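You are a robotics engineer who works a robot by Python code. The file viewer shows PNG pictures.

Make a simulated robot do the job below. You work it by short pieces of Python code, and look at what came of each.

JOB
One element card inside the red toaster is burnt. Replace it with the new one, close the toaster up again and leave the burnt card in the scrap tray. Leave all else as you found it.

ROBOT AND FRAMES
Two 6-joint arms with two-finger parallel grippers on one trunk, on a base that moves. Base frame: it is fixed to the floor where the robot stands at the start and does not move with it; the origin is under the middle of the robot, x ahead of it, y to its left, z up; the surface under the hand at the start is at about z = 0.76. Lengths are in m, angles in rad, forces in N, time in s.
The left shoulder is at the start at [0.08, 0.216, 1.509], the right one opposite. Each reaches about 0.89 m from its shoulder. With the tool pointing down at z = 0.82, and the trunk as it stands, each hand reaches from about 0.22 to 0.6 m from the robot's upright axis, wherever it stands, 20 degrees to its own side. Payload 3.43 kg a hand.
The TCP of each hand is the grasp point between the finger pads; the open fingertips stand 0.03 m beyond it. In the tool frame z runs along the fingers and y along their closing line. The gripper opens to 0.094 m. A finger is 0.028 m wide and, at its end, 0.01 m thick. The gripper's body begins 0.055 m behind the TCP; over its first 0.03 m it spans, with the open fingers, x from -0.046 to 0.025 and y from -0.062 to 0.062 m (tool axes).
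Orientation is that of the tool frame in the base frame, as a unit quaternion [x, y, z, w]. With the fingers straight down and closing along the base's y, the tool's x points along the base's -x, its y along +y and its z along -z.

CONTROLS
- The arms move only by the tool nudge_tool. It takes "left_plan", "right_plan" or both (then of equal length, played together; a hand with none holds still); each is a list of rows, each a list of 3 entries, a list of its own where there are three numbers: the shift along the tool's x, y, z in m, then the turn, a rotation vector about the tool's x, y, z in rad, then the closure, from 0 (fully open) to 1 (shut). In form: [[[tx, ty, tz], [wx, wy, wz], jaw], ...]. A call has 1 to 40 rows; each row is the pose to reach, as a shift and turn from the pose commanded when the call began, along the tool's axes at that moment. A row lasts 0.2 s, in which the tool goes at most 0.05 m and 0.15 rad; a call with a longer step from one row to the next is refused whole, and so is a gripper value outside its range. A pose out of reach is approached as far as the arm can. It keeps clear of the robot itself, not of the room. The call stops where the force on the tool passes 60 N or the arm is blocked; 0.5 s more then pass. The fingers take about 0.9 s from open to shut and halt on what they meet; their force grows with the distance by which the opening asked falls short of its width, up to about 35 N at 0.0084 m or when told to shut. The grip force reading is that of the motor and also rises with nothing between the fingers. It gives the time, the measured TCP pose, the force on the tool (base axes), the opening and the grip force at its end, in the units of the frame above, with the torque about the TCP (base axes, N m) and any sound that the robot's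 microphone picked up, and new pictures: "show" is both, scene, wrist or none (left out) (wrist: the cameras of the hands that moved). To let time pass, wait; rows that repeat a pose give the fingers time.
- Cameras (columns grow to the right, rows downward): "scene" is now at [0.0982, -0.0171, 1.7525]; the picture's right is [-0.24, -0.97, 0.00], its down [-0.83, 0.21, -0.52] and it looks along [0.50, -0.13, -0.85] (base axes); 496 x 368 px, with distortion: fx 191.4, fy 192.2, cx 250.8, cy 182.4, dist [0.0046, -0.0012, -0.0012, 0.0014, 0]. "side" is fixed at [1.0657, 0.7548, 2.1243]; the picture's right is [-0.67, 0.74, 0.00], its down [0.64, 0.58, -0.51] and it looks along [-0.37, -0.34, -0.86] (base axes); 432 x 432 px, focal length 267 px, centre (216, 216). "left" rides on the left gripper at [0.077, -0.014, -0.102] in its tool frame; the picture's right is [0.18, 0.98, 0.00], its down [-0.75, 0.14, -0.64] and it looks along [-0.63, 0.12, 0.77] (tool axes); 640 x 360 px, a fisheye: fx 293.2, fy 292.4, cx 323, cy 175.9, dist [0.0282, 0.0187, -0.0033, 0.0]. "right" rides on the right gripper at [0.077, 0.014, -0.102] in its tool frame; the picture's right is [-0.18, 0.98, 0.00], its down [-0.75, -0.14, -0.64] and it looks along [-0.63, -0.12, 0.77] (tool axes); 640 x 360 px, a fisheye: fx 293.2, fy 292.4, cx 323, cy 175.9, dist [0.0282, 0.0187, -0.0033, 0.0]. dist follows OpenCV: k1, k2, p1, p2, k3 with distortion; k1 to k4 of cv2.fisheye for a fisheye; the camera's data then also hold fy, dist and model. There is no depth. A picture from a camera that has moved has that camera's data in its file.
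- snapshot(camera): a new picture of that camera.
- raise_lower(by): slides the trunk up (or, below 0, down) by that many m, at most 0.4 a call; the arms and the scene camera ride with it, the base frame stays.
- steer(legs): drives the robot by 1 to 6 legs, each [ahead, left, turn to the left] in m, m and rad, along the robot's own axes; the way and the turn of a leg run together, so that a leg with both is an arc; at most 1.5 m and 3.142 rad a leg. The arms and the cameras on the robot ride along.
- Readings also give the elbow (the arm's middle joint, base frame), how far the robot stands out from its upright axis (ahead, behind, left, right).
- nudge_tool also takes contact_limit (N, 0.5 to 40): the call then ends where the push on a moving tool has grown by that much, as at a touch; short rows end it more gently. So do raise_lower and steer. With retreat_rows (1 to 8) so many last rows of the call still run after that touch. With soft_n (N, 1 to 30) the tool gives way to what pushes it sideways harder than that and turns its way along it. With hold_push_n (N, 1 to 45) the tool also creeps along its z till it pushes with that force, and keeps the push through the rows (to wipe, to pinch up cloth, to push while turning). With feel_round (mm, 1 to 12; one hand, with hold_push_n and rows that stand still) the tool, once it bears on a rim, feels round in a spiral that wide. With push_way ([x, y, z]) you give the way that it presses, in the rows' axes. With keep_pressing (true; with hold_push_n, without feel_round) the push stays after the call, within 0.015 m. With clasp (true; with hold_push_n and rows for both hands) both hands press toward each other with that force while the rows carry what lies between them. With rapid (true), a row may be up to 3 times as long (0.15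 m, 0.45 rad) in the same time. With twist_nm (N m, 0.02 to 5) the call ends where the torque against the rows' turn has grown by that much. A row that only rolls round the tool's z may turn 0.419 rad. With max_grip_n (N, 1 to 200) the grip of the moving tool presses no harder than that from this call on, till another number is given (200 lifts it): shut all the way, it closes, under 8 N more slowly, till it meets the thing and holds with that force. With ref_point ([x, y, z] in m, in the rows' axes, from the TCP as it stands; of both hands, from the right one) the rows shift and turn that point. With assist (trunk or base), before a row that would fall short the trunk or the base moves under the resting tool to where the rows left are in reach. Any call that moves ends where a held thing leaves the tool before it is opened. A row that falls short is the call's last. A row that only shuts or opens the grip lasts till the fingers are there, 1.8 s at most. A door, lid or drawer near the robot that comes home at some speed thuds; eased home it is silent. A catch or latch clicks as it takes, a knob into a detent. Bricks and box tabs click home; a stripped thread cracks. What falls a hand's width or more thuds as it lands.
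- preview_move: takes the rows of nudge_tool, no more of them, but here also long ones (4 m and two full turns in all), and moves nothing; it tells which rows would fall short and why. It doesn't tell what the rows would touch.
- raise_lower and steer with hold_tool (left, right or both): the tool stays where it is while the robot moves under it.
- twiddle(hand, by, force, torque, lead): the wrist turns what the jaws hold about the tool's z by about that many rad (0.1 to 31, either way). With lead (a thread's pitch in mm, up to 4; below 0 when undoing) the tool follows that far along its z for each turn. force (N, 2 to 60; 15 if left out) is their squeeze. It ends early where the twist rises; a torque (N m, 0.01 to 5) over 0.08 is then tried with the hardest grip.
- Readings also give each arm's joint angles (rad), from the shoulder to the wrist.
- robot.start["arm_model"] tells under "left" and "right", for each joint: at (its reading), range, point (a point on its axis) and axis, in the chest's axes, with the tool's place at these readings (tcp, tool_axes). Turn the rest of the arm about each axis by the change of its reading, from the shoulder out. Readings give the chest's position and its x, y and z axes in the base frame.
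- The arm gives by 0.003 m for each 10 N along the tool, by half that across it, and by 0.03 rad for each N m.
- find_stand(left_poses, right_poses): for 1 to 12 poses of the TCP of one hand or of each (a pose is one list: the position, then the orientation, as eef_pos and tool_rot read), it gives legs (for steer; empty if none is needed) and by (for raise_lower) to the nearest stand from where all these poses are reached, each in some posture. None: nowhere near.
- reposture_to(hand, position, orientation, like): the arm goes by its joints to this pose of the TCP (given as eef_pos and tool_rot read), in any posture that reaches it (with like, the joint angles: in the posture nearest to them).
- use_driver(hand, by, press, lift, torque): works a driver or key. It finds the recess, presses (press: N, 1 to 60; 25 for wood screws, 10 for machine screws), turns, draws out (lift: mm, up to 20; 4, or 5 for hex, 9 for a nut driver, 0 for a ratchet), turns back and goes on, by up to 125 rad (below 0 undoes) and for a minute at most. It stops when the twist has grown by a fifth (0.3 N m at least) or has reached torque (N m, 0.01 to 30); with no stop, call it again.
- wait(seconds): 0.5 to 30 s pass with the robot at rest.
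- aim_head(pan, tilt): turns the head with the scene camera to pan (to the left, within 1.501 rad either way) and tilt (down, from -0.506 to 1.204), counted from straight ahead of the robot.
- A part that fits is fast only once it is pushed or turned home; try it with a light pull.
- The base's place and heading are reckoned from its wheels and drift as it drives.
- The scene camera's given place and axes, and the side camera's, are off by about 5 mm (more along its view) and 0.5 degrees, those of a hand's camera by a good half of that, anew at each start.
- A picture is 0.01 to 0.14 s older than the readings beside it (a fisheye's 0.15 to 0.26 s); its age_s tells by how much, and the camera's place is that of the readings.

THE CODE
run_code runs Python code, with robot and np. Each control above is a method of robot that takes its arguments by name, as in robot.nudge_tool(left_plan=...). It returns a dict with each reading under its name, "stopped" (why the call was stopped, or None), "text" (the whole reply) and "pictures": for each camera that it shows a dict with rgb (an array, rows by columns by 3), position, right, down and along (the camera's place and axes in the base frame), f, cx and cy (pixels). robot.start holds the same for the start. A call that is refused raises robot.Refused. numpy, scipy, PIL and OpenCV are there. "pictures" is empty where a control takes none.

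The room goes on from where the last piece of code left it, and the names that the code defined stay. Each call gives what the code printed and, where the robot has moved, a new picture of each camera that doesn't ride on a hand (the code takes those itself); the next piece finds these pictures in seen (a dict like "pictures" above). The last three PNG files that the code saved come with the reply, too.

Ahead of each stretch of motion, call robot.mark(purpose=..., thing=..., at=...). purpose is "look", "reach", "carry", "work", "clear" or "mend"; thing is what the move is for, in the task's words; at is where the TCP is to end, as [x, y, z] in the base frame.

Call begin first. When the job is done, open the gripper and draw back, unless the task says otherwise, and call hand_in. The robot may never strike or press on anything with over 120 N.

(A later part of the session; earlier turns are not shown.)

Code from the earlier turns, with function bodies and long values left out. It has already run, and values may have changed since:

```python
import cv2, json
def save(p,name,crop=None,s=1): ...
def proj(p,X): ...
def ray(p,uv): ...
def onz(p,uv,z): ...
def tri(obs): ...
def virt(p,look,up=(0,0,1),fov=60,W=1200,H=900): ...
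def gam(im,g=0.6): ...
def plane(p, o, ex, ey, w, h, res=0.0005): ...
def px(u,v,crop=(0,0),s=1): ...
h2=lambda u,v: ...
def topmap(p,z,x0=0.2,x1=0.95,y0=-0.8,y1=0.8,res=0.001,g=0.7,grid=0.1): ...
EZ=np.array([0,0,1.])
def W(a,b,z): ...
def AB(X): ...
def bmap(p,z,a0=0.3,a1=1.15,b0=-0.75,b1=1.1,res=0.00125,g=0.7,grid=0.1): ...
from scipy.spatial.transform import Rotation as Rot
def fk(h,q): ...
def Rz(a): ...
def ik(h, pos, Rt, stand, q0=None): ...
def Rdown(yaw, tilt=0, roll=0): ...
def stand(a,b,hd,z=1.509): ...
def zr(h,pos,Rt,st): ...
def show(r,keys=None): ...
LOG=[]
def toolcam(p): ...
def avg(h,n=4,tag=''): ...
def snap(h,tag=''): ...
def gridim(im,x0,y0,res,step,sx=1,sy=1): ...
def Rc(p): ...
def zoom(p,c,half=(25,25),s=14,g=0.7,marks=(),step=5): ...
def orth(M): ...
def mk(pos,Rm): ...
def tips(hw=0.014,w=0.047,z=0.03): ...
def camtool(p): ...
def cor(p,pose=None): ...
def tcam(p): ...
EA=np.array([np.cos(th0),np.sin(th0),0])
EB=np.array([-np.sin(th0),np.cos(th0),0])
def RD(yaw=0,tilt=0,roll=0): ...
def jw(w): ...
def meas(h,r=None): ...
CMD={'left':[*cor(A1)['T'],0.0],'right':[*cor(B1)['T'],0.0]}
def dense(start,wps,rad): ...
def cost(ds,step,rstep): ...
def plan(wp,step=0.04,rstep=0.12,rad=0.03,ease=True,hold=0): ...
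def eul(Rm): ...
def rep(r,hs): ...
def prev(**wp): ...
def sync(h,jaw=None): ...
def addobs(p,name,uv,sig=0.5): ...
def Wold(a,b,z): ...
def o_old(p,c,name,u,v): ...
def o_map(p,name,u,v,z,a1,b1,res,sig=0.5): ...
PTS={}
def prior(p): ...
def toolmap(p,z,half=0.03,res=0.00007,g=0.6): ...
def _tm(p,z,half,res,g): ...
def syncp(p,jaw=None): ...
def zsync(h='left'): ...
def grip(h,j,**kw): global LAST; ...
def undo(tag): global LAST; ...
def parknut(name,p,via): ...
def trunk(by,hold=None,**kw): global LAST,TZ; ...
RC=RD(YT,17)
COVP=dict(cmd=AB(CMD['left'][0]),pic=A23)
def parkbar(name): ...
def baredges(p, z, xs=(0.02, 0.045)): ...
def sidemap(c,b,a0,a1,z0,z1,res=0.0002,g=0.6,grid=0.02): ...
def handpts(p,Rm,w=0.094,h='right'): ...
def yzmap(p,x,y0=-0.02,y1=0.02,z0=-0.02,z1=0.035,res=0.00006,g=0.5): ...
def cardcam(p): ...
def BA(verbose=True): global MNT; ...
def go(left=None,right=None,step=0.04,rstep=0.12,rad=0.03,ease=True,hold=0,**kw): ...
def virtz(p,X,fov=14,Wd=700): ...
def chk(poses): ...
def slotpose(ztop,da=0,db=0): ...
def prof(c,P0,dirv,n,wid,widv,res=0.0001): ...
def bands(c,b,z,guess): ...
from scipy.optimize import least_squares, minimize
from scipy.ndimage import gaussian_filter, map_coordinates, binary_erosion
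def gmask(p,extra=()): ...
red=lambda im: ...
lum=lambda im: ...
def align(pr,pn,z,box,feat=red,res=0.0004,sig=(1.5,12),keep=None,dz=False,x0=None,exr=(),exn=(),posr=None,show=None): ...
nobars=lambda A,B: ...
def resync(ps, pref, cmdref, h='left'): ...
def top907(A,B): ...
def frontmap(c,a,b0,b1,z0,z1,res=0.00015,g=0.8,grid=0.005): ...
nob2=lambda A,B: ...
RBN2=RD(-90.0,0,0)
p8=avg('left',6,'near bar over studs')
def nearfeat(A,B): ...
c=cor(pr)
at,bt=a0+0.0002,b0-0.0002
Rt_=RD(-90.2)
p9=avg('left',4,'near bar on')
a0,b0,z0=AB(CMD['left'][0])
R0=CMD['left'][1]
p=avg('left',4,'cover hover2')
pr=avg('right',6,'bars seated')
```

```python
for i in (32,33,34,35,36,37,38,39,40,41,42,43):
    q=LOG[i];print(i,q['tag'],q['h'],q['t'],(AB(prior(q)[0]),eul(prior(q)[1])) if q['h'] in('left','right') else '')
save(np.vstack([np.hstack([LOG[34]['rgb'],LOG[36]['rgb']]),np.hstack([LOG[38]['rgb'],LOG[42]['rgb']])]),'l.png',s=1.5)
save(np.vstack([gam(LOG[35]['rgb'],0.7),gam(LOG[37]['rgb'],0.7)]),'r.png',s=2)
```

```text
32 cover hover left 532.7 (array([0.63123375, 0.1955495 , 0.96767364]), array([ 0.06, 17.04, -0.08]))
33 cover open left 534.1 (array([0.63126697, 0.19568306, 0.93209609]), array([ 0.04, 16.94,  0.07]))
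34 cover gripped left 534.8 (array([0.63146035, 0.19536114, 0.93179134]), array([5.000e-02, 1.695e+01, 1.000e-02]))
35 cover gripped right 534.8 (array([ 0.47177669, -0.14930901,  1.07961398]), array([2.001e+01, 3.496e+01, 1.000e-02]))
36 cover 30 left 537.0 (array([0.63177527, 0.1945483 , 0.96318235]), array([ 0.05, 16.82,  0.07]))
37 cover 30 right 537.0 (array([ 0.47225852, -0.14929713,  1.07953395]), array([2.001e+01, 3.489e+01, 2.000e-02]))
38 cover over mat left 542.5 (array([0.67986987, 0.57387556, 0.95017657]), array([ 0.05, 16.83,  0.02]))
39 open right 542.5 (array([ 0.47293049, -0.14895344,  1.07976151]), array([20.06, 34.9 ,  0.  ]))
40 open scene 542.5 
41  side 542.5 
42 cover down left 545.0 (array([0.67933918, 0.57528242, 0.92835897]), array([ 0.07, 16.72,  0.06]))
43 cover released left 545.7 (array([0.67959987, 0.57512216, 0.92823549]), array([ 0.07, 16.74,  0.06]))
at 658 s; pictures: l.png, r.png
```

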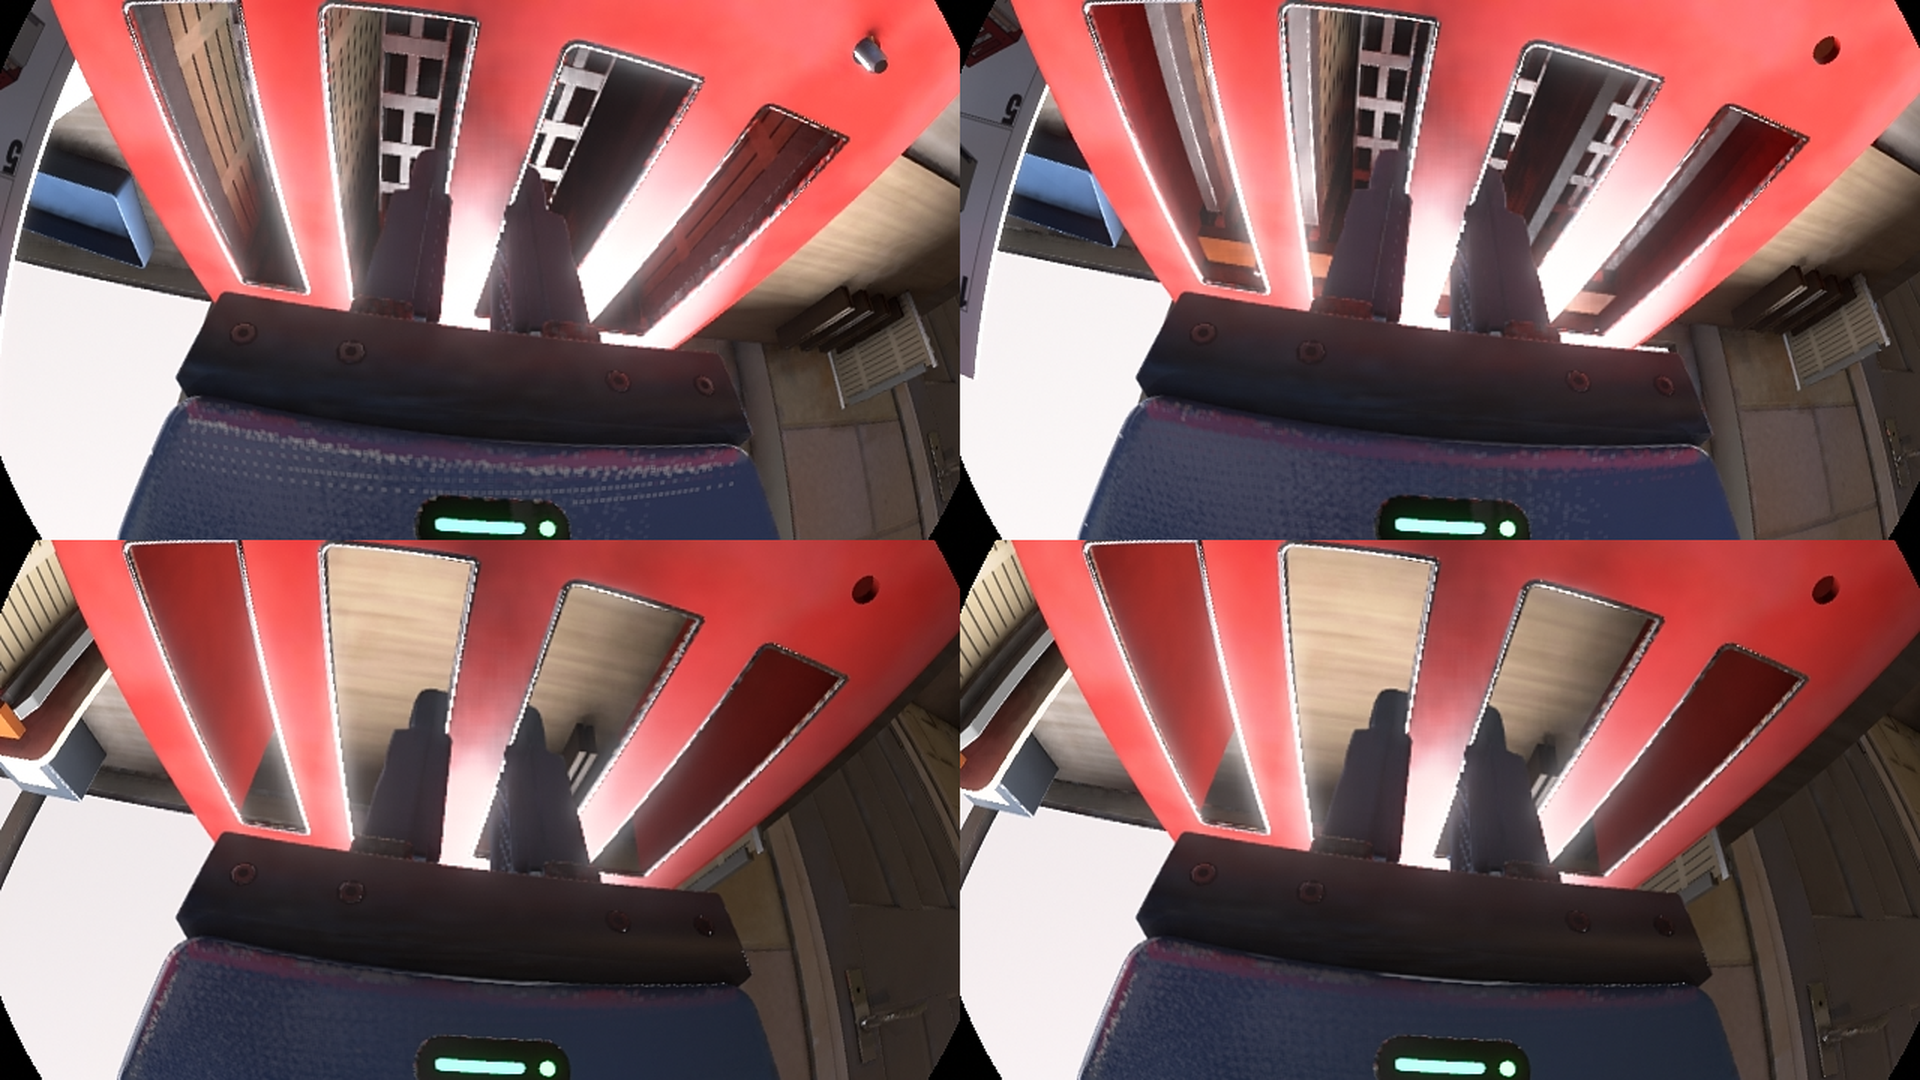

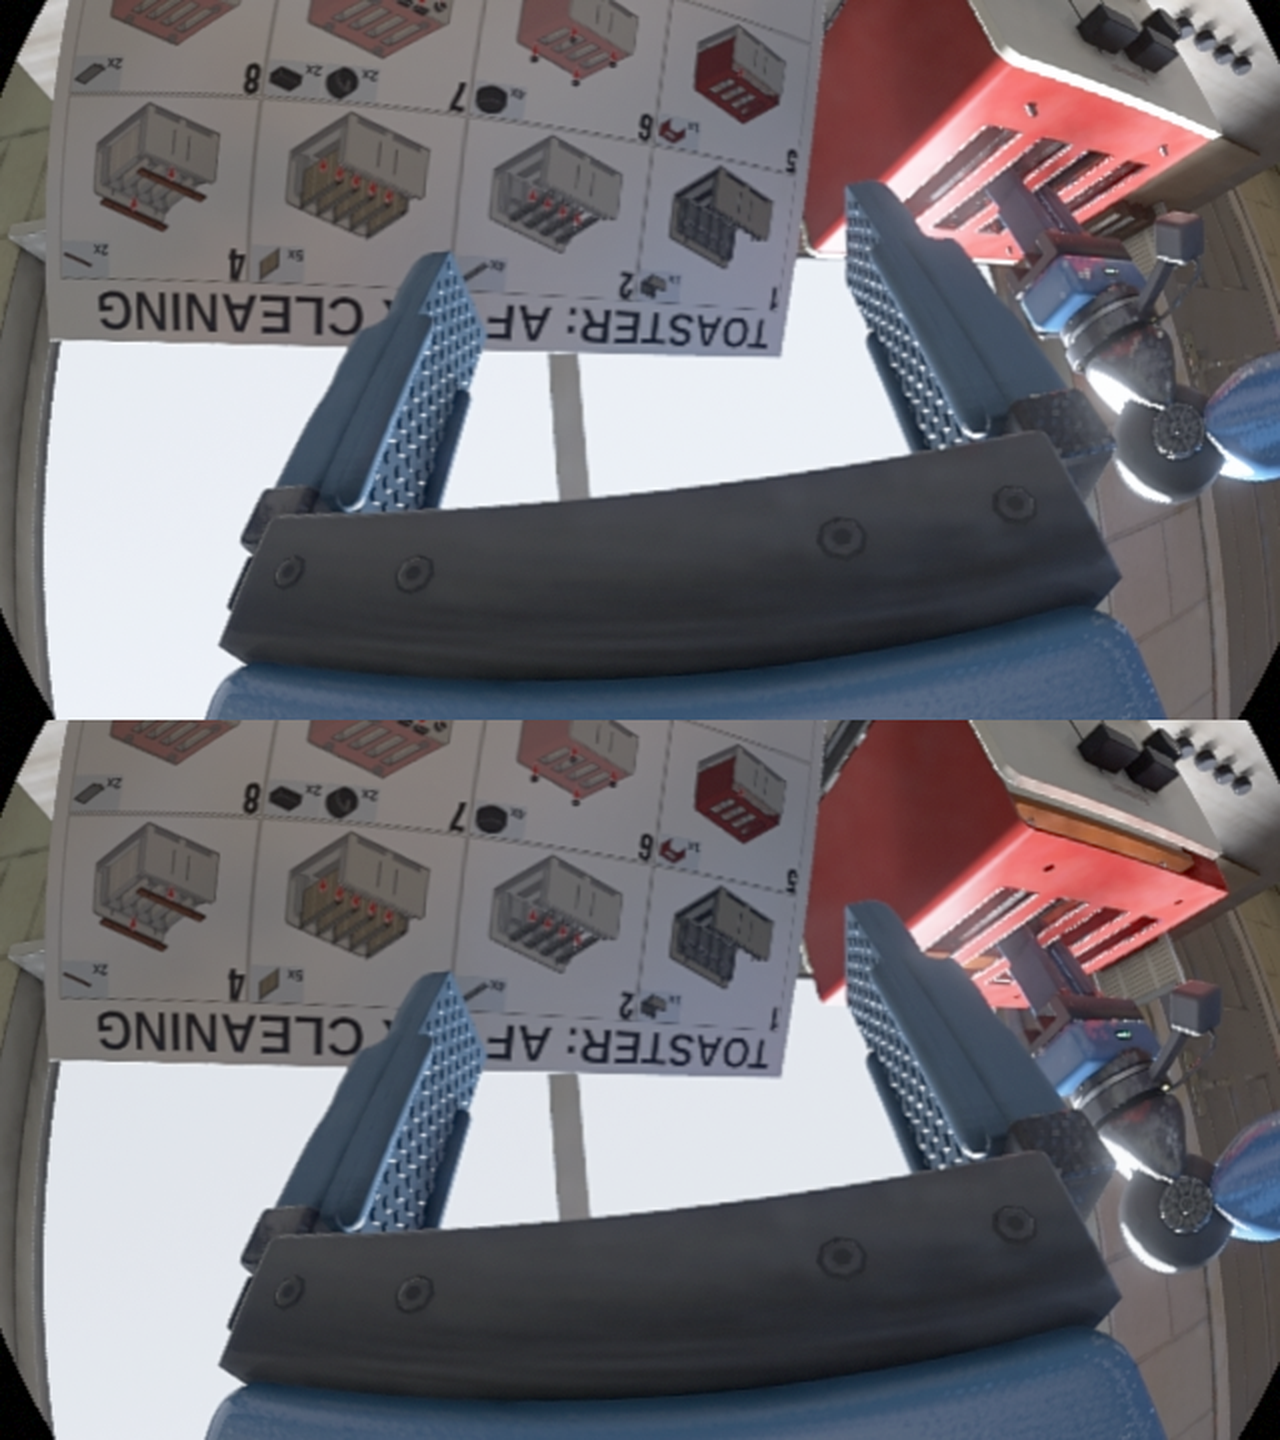

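```python
def align6(pr,pn,z,box,pose0,feat=red,res=0.0004,sig=(1.5,10),keep=None,posr=None,show=None):
    a0,a1,b0,b1=box;A_,B_=np.meshgrid(np.arange(a1,a0,-res),np.arange(b1,b0,-res),indexing='ij')
    X=(A_[...,None]*EA+B_[...,None]*EB+z*EZ).reshape(-1,3)
    def samp(c,F,M):
        uv=proj(c,X).reshape(*A_.shape,2).astype(np.float32)
        return cv2.remap(F,uv[...,0],uv[...,1],cv2.INTER_CUBIC),cv2.remap(M,uv[...,0],uv[...,1],cv2.INTER_NEAREST)>0
    Fr,Fn=[feat(q['rgb'].astype(np.float32)).astype(np.float32) for q in(pr,pn)];Mr,Mn=gmask(pr),gmask(pn)
    t0,R0=pose0
    def pose(x): return t0+(x[0]*EA+x[1]*EB+x[2]*EZ)*1e-3,Rot.from_rotvec((x[3]*EA+x[4]*EB+x[5]*EZ)*0.01).as_matrix()@R0
    x=np.zeros(6)
    Ir,mr=samp(cor(pr,posr),Fr,Mr);In,mn=samp(cor(pn,pose(x)),Fn,Mn)
    m=binary_erosion(mr&mn,iterations=5)
    if keep is not None: m&=keep(A_,B_)
    mf=m.astype(float);nrm={s:np.maximum(gaussian_filter(mf,s),1e-3) for s in sig}
    def bp(I):
        f=lambda s:gaussian_filter(I*mf,s)/nrm[s]
        d=(f(sig[0])-f(sig[1]))[m];return d/d.std()
    r0=bp(Ir)
    def res_(x): return bp(samp(cor(pn,pose(x)),Fn,Mn)[0])-r0
    def jac(x): return np.stack([(res_(x+e*0.1)-res_(x-e*0.1))/0.2 for e in np.eye(6)],1)
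    s=least_squares(res_,x,jac=jac,loss='soft_l1',f_scale=0.5,max_nfev=15)
    ps=pose(s.x)
    print('x mm',np.round(s.x[:3],2),'deg about a,b,z',np.round(np.degrees(s.x[3:]*0.01),2),'rms',round(float(np.sqrt(np.mean(s.fun**2))),2),'pose',np.round(AB(ps[0]),5),eul(ps[1]))
    if show:
        o=np.zeros((*m.shape,3));o[m,0]=r0*40+128;o[m,1]=o[m,2]=(s.fun+r0)*40+128;save(np.clip(o,0,255).astype(np.uint8),show)
    return ps
BOXP=(0.575,0.80,0.455,0.695);BOXT=(0.527,0.752,0.075,0.315)
align6(LOG[42],LOG[38],0.9145,BOXP,prior(LOG[42]));align6(LOG[34],LOG[36],0.9185,BOXT,prior(LOG[34]));align6(LOG[34],LOG[38],0.9185,BOXT,prior(LOG[34]));align6(LOG[34],LOG[42],0.9185,BOXT,prior(LOG[34]));align6(LOG[34],LOG[43],0.9185,BOXT,prior(LOG[34]))
RC2=RD(0.3,16.85)
a0,b0,z0=AB(CMD['left'][0]);at,bt=a0-0.001,b0-0.0002
go(left=[(W(at,bt,0.948),RC2,jw(0.0355)),(W(at,bt,0.9281),RC2,jw(0.0355))],step=0.012,rad=0.003,hold=1)
p1=avg('left',3,'cover open2')
grip('left',1.0)
p2=avg('left',4,'cover regripped');save(p2,'l.png',s=2)
v1=align6(LOG[42],p2,0.9145,BOXP,prior(LOG[42]),show='s.png');v2=align6(LOG[34],p2,0.9185,BOXT,prior(LOG[34]))
```

```text
x mm [ 0.02 -0.02  0.02] deg about a,b,z [0.05 0.04 0.02] rms 0.11 pose [0.67936 0.57526 0.92837] [ 0.08 16.68  0.11]
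x mm [-0.1  -0.07  0.18] deg about a,b,z [ 0.02  0.12 -0.04] rms 0.86 pose [0.63136 0.19529 0.93197] [-0.   16.83  0.03]
x mm [-0.05 -0.16  0.41] deg about a,b,z [ 0.25  0.2  -0.02] rms 0.8 pose [0.63142 0.19521 0.9322 ] [-0.05 16.75  0.27]
x mm [-0.09 -0.15  0.39] deg about a,b,z [ 0.2   0.17 -0.05] rms 0.8 pose [0.63137 0.19521 0.93219] [-0.06 16.78  0.22]
x mm [-0.43 -0.3   0.63] deg about a,b,z [ 0.21  0.09 -0.06] rms 0.8 pose [0.63103 0.19506 0.93242] [-0.08 16.86  0.22]
t 659.2 stopped None trunk [-0.838, 0.002]
left ab [0.6793 0.5745 0.9289] ypr [ 0.04 16.98 -0.13] err mm [ 0.3 -0.3  0.8] F [-0.1 -0.2  0.4] M [-0.01  0.    0.01] w 0.0353 g 0.1 q [0.234, 0.087, 0.0, 1.527, 0.072, -1.325, -0.239]
  > left joints allow a turn about the tool's z of: [2.618, -3.142]
t 660.0 stopped None trunk [-0.838, 0.002]
left ab [0.6794 0.5749 0.9277] ypr [ 0.13 16.5  -0.02] err mm [ 0.4  0.1 -0.4] F [ 0.9  0.1 -0.5] M [-0.01  0.04  0.02] w 0.0199 g 35.0 q [0.232, 0.093, 0.0, 1.52, 0.066, -1.333, -0.237]
  > left joints allow a turn about the tool's z of: [2.618, -3.142]
x mm [ 0.09 -0.01 -0.01] deg about a,b,z [0.04 0.25 0.06] rms 0.1 pose [0.67943 0.57527 0.92835] [ 0.12 16.48  0.09]
x mm [ 0.02 -0.14  0.41] deg about a,b,z [0.23 0.38 0.02] rms 0.81 pose [0.63148 0.19522 0.9322 ] [-0.   16.57  0.25]
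at 660 s; pictures: scene, side, l.png, s.png
```

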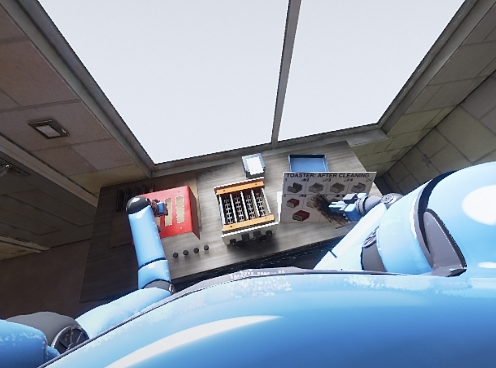

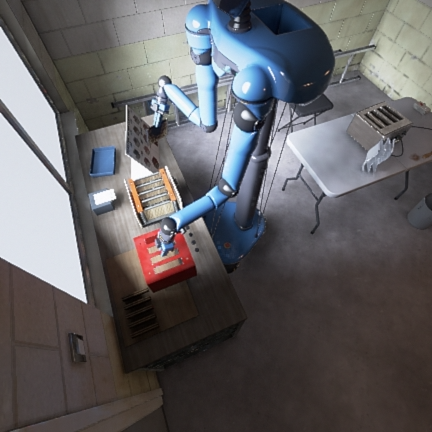

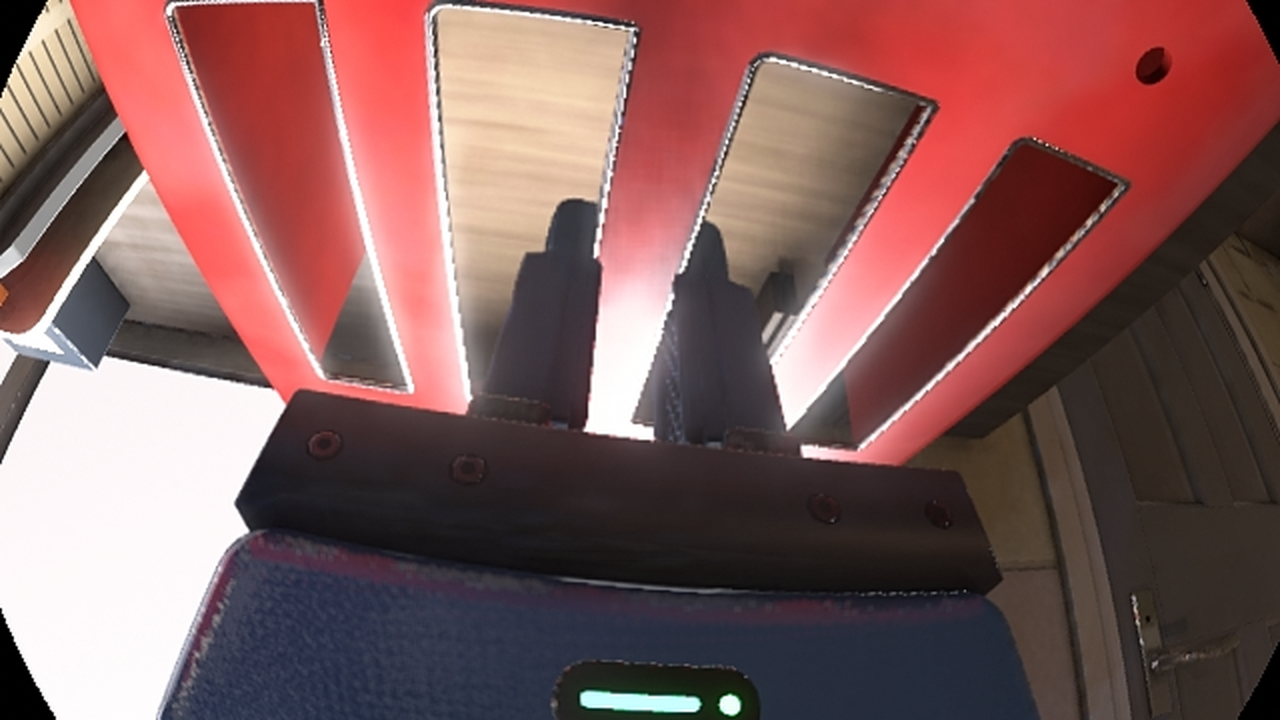

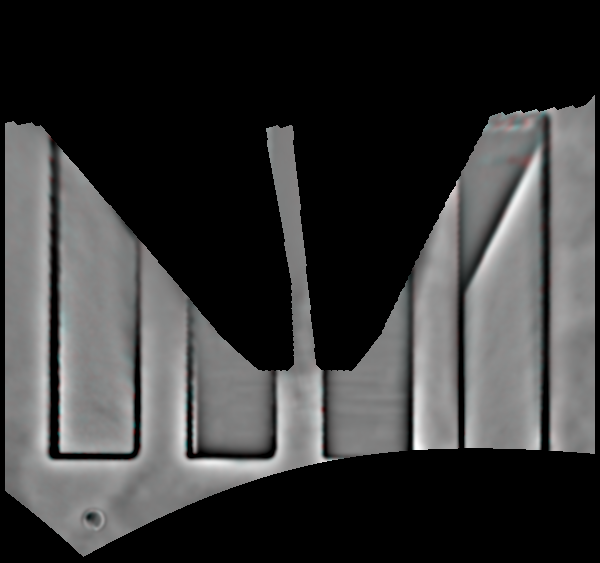

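```python
a0,b0,z0=AB(CMD['left'][0]);RC3=RD(0.25,16.65)
aC,bC=0.6312,0.1953
w=[(W(a0,b0,1.07),RC3,1.0),(W(0.675,0.50,1.112),RC3,1.0),(W(aC,bC+0.03,1.114),RC3,1.0),(W(aC,bC,1.108),RC3,1.0),(W(aC,bC,1.095),RC3,1.0)]
prev(left=w)
robot.mark(purpose='carry',thing='red cover onto the toaster',at=W(aC,bC,0.932).tolist())
go(left=w,step=0.028,rad=0.03,hold=2)
p3=avg('left',4,'cover over toaster');save(p3,'l.png',s=2)
v1=align6(LOG[42],p3,0.9145,BOXP,prior(LOG[42]));v2=align6(LOG[34],p3,0.9185,BOXT,prior(LOG[34]))
print(AB(prior(p3)[0]),eul(prior(p3)[1]))
pr=avg('right',8,'cover over toaster');save(gam(pr['rgb'],0.7),'r.png',crop=(350,0,620,220),s=5)
sc=avg('scene',6,'cover over toaster');sd=avg('side',6,'cover over toaster')
save(np.hstack([zoom(sc,(245,205),(45,50),9,0.7,step=10),zoom(sd,(155,190),(45,50),9,0.7,step=10)]),'s.png')
```

```text
16 rows every row is in reach
t 665.1 stopped None trunk [-0.838, 0.002]
left ab [0.6322 0.1935 1.0943] ypr [ 0.03 16.34  0.09] err mm [ 1.  -1.8 -0.7] F [ 0.4 -0.2 -5.4] M [-0.    0.03 -0.01] w 0.0199 g 35.4 q [-0.723, 0.307, 0.0, 1.766, -0.197, -1.85, 0.648]
  > left joints allow a turn about the tool's z of: [3.665, -2.269]
x mm [ 0.02 -0.12 -0.08] deg about a,b,z [0.03 0.24 0.04] rms 0.51 pose [0.67936 0.57517 0.92828] [ 0.1  16.48  0.09]
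x mm [-0.04 -0.11  0.27] deg about a,b,z [0.07 0.47 0.  ] rms 0.83 pose [0.63142 0.19525 0.93206] [ 0.03 16.48  0.08]
[0.6322102  0.19368536 1.09437101] [ 0.1  16.37  0.08]
at 665 s; pictures: scene, side, l.png, r.png, s.png
```

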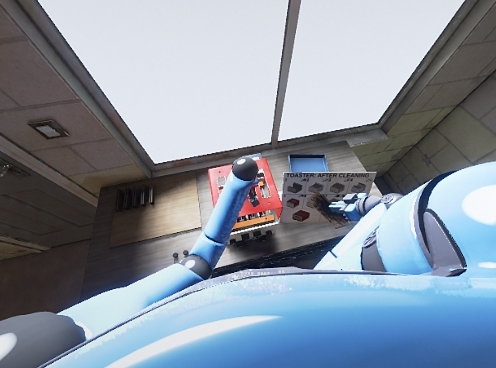

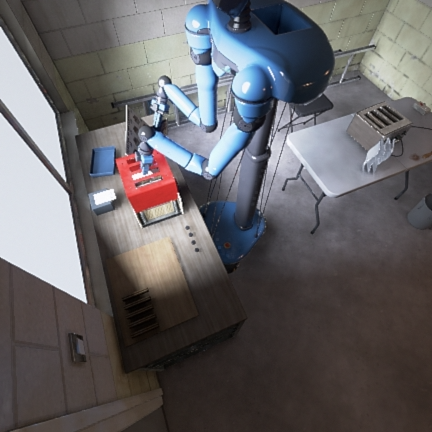

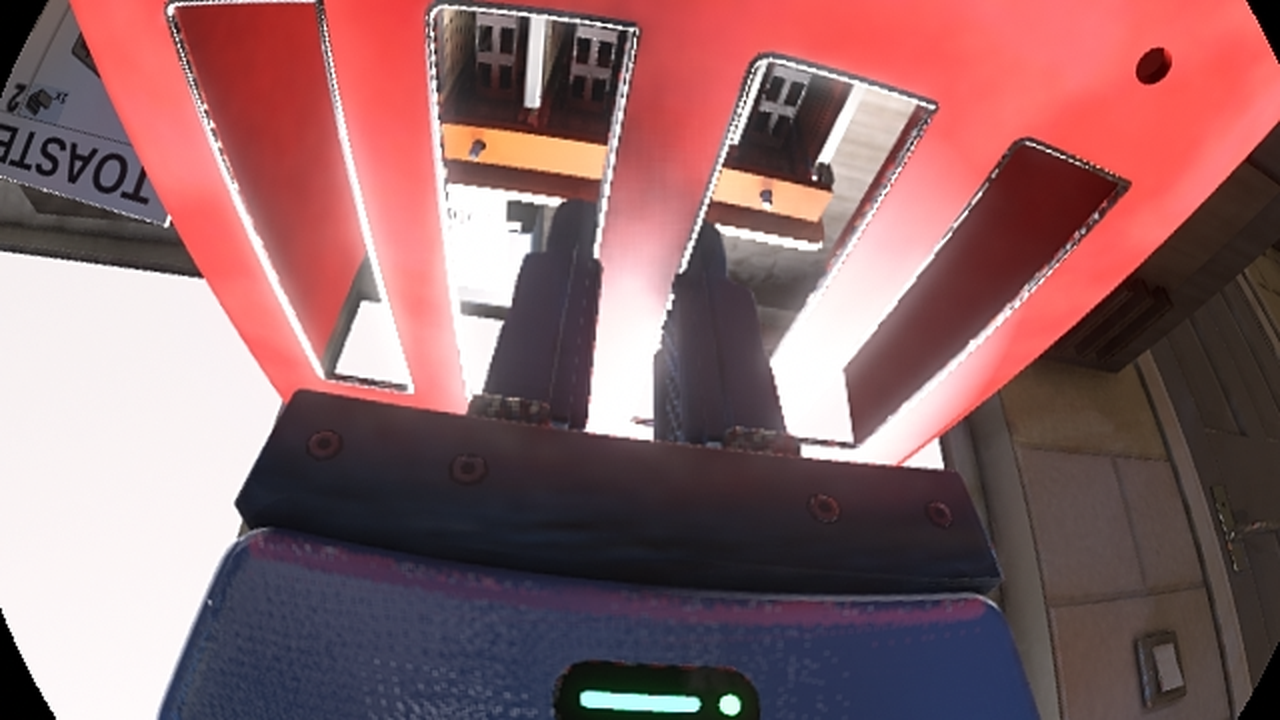

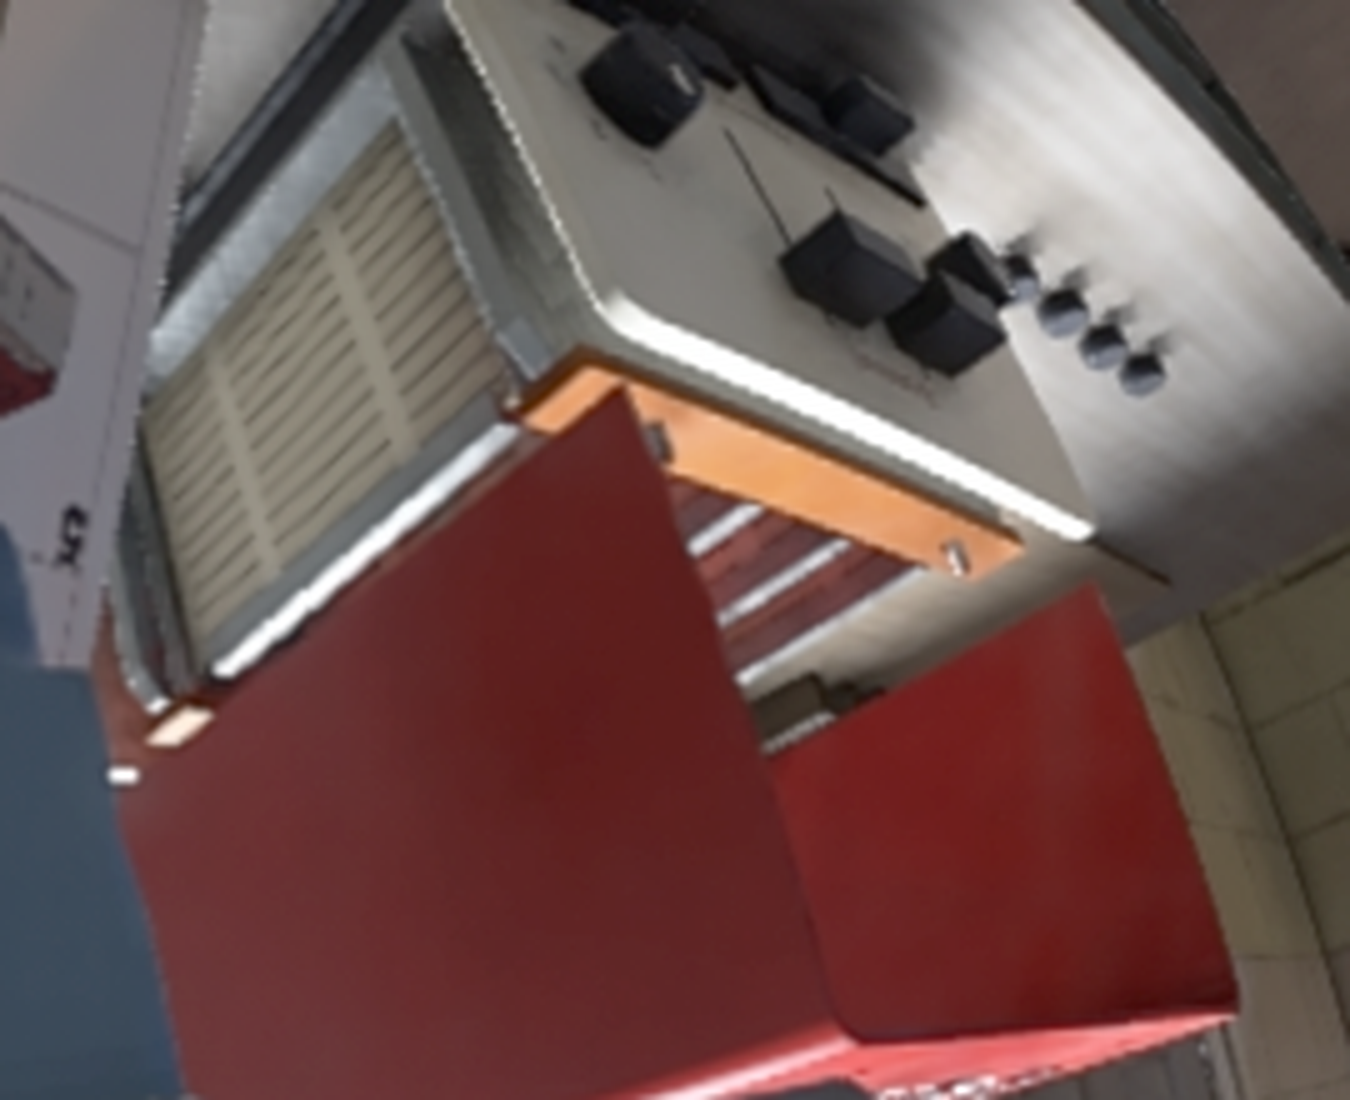

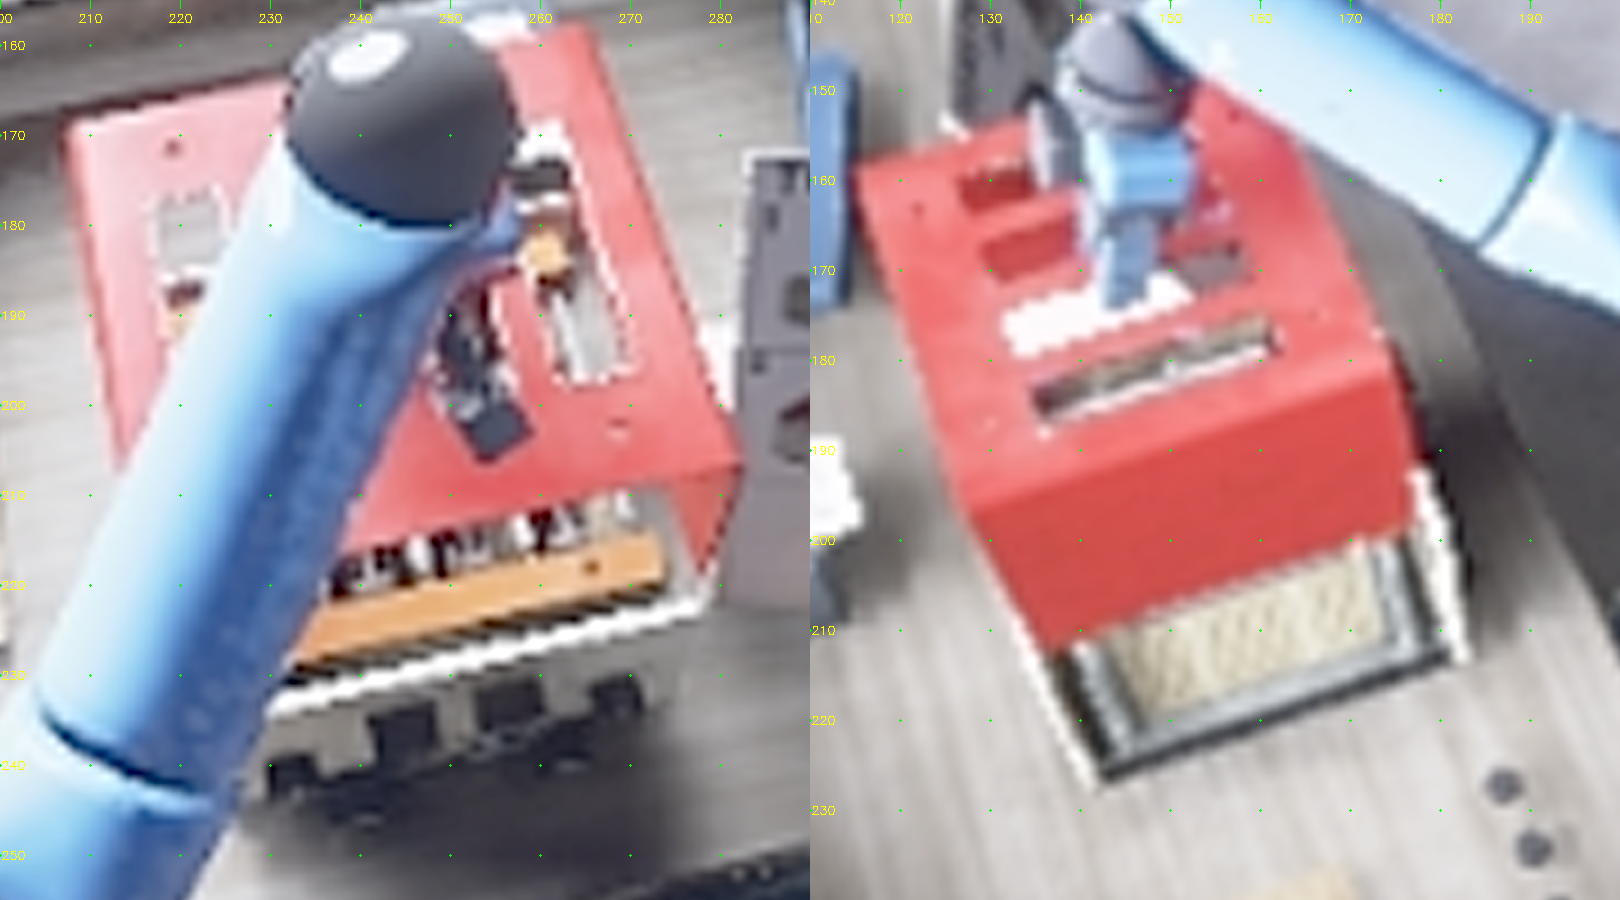

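```python
p3=avg('left',10,'cover over toaster')
zz=prior(p3)[0][2]
vp=(np.array([*v2[0][:2],zz]),v2[1])
A=bmap(cor(p3,vp),0.915,0.69,0.78,0.08,0.34,0.00015,0.8,0.01)
B=bmap(cor(p3,vp),0.927,0.69,0.78,0.08,0.34,0.00015,0.8,0.01)
save(np.vstack([A,B]),'l.png')
print({k:np.round(AB(v),4) for k,v in PTS.items() if k in('FL','FR','NL','NR')})
c=cor(pr)
save(np.vstack([sidemap(c,0.1947-0.125,0.48,0.79,0.88,0.97,0.0002)]),'r.png')
```

```text
{'FL': array([0.7283, 0.2752, 0.9351]), 'FR': array([0.7281, 0.114 , 0.9351]), 'NL': array([0.543 , 0.2755, 0.9351]), 'NR': array([0.5423, 0.114 , 0.9349])}
at 665 s; pictures: l.png, r.png
```

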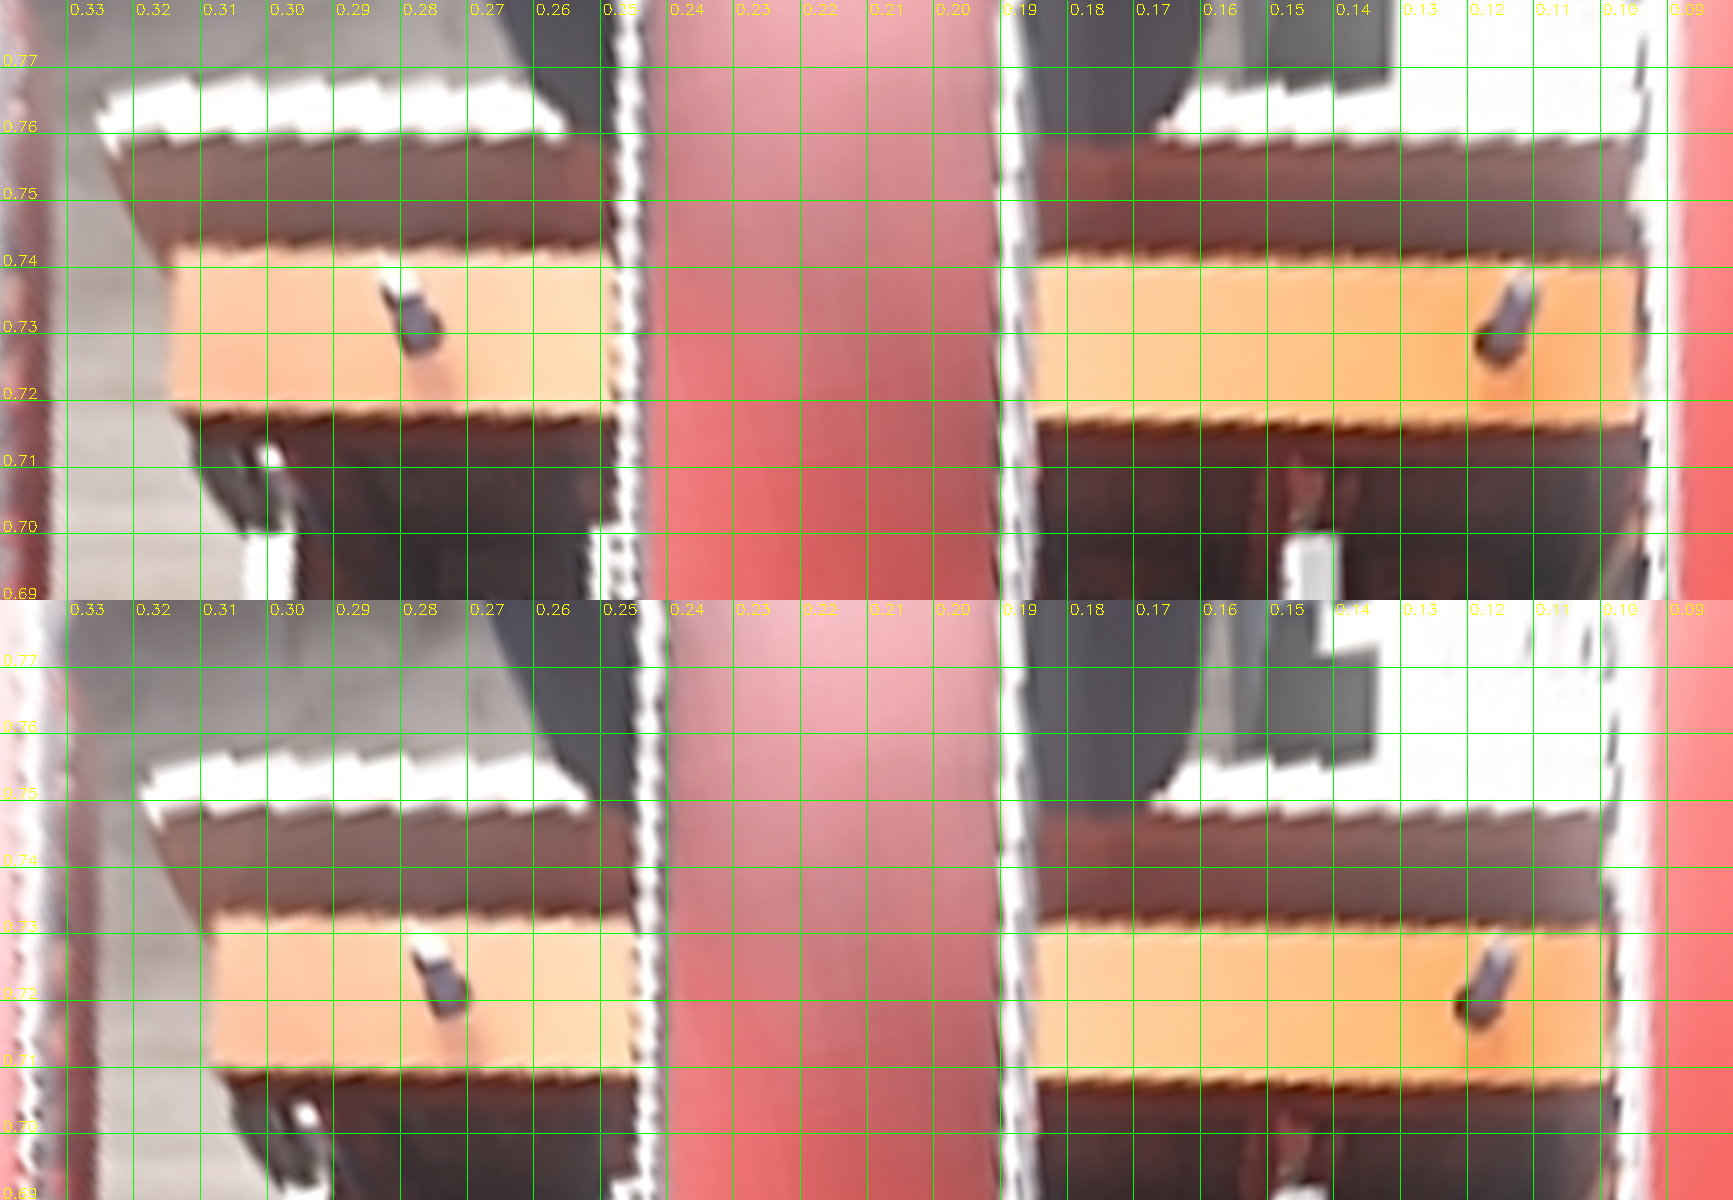

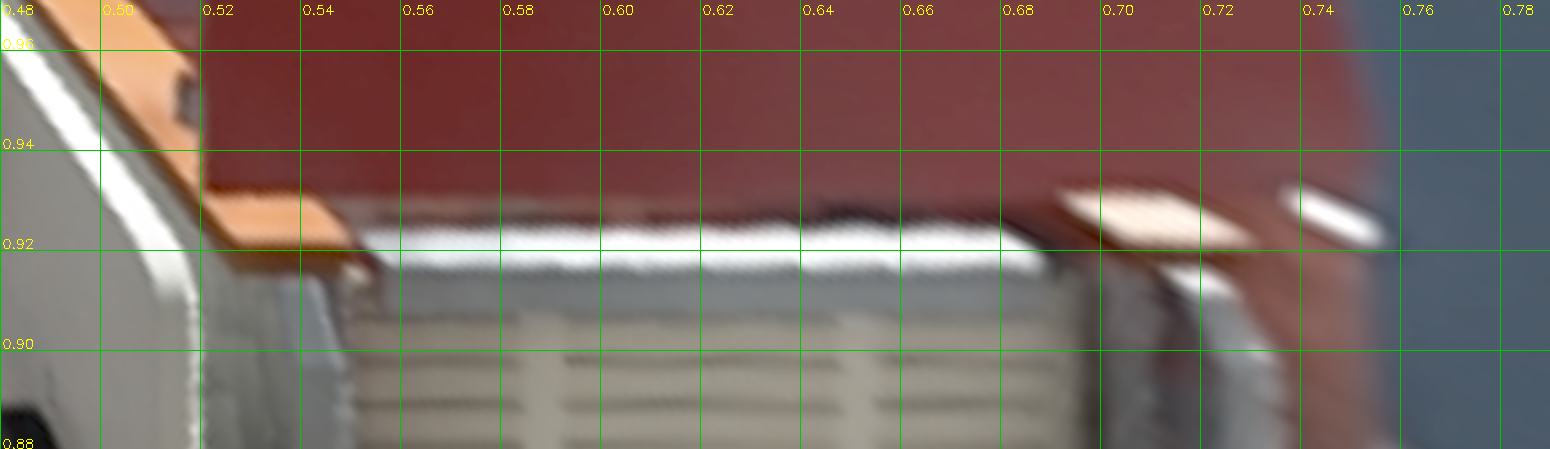

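```python
pr=avg('right',12,'cover over toaster')
ims=[sidemap(cor(q),0.1947-0.126,0.49,0.55,0.86,0.99,0.00012) for q in (LOG[35],LOG[37],pr)]
save(np.hstack(ims),'r.png')
print([(i,q['tag']) for i,q in enumerate(LOG[:34]) if q['h']=='left'])
```

```text
[(0, 'stand'), (2, 'FL hover'), (4, 'FL down'), (6, 'FL undone'), (8, 'FL undone2'), (10, 'park FL'), (12, 'park FL down'), (13, 'park FL open'), (14, 'NL hover'), (15, 'NL down'), (16, 'NL off'), (17, 'firm'), (18, 'carried'), (19, 'park NL'), (20, 'NR down'), (21, 'NR off'), (22, 'firm'), (23, 'carried'), (24, 'park NR'), (25, 'over toaster'), (26, 'FR down'), (27, 'FR off'), (30, 'carried'), (31, 'park FR'), (32, 'cover hover'), (33, 'cover open')]
at 665 s; pictures: r.png
```

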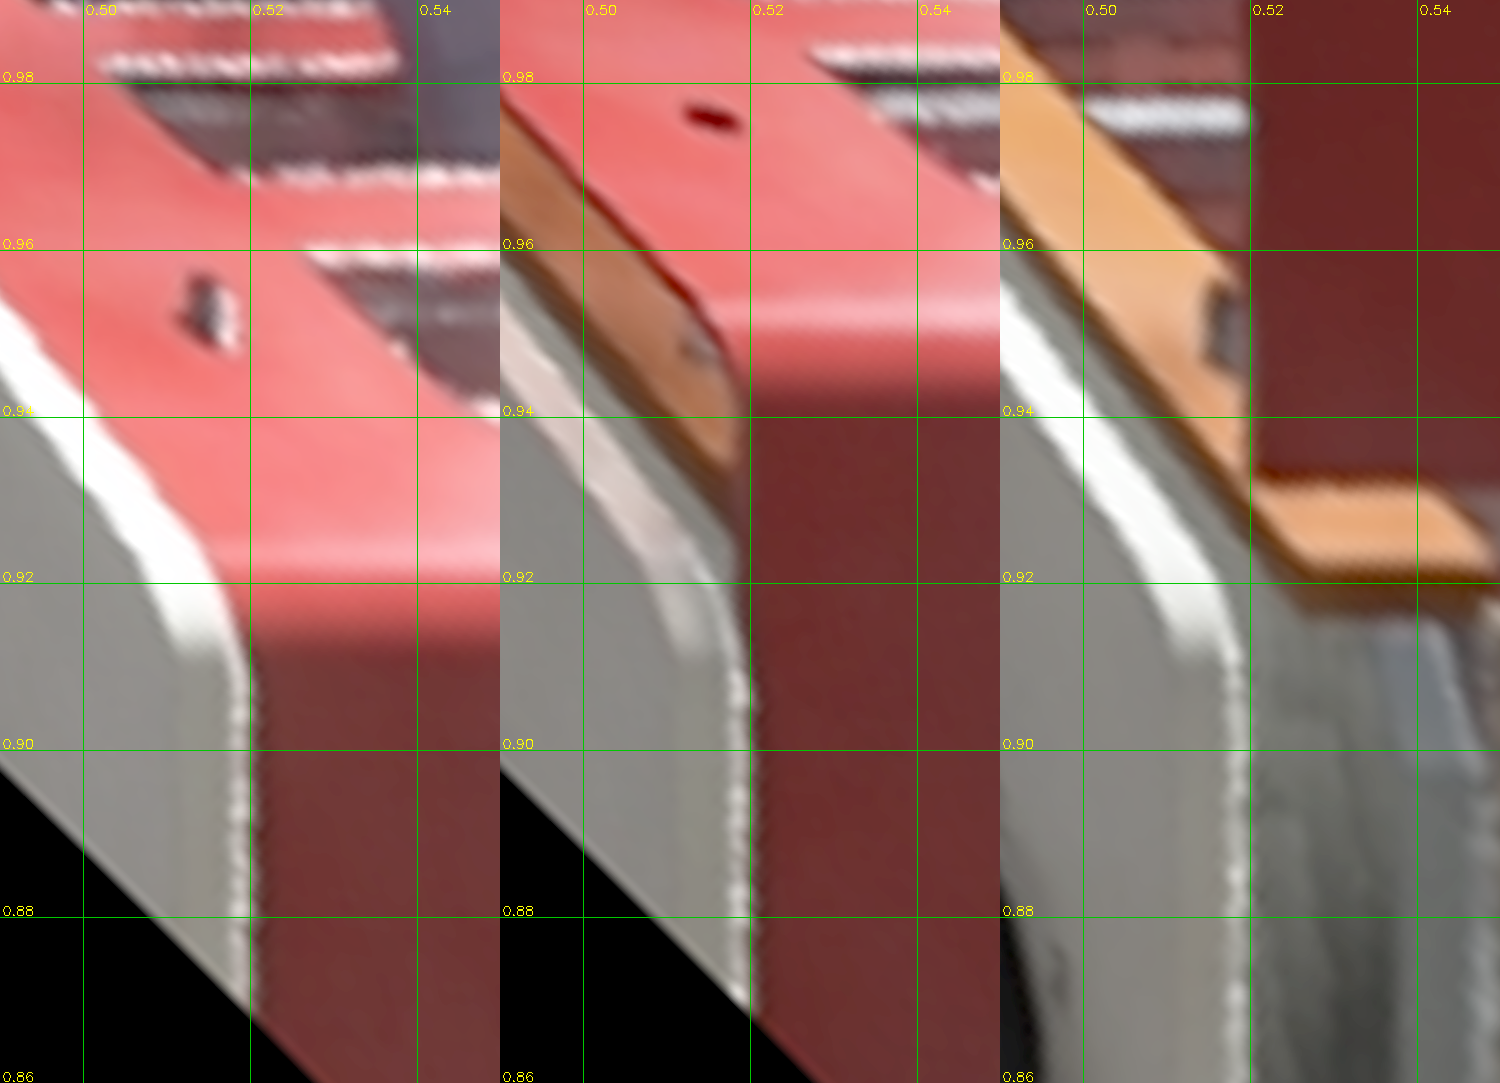

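```python
a0,b0,z0=AB(CMD['left'][0]);at,bt=a0-0.0003,b0+0.0012;RC4=RD(0.05,16.7)
r=go(left=[(W(at,bt,z0-0.003),RC4,1.0),(W(at,bt,0.948),RC4,1.0)],step=0.0042,rad=0.001,ease=False,contact_limit=4,hold=1)
if r['stopped']: print(zsync())
p4=avg('left',4,'cover lowered');save(p4,'l.png',s=2)
v2=align6(LOG[34],p4,0.9185,BOXT,prior(LOG[34]));print(AB(prior(p4)[0]),eul(prior(p4)[1]))
pr=avg('right',8,'cover lowered');save(gam(pr['rgb'],0.7),'r.png',crop=(350,0,620,220),s=5)
```

```text
t 672.7 stopped None trunk [-0.838, 0.002]
left ab [0.6308 0.1957 0.9472] ypr [-0.08 16.51 -0.1 ] err mm [-0.1 -0.8 -0.8] F [ 0.  -1.4 -5.5] M [-0.17  0.05 -0.02] w 0.0199 g 35.2 q [-0.721, 0.23, 0.0, 1.407, -0.19, -1.419, 0.728]
  > left joints allow a turn about the tool's z of: [3.665, -2.269]
x mm [-0.08 -0.11  0.25] deg about a,b,z [ 0.33  0.53 -0.05] rms 0.8 pose [0.63138 0.19525 0.93204] [-0.1  16.42  0.35]
[0.63073799 0.19601147 0.94774153] [ 0.   16.48 -0.1 ]
at 673 s; pictures: scene, side, l.png, r.png
```

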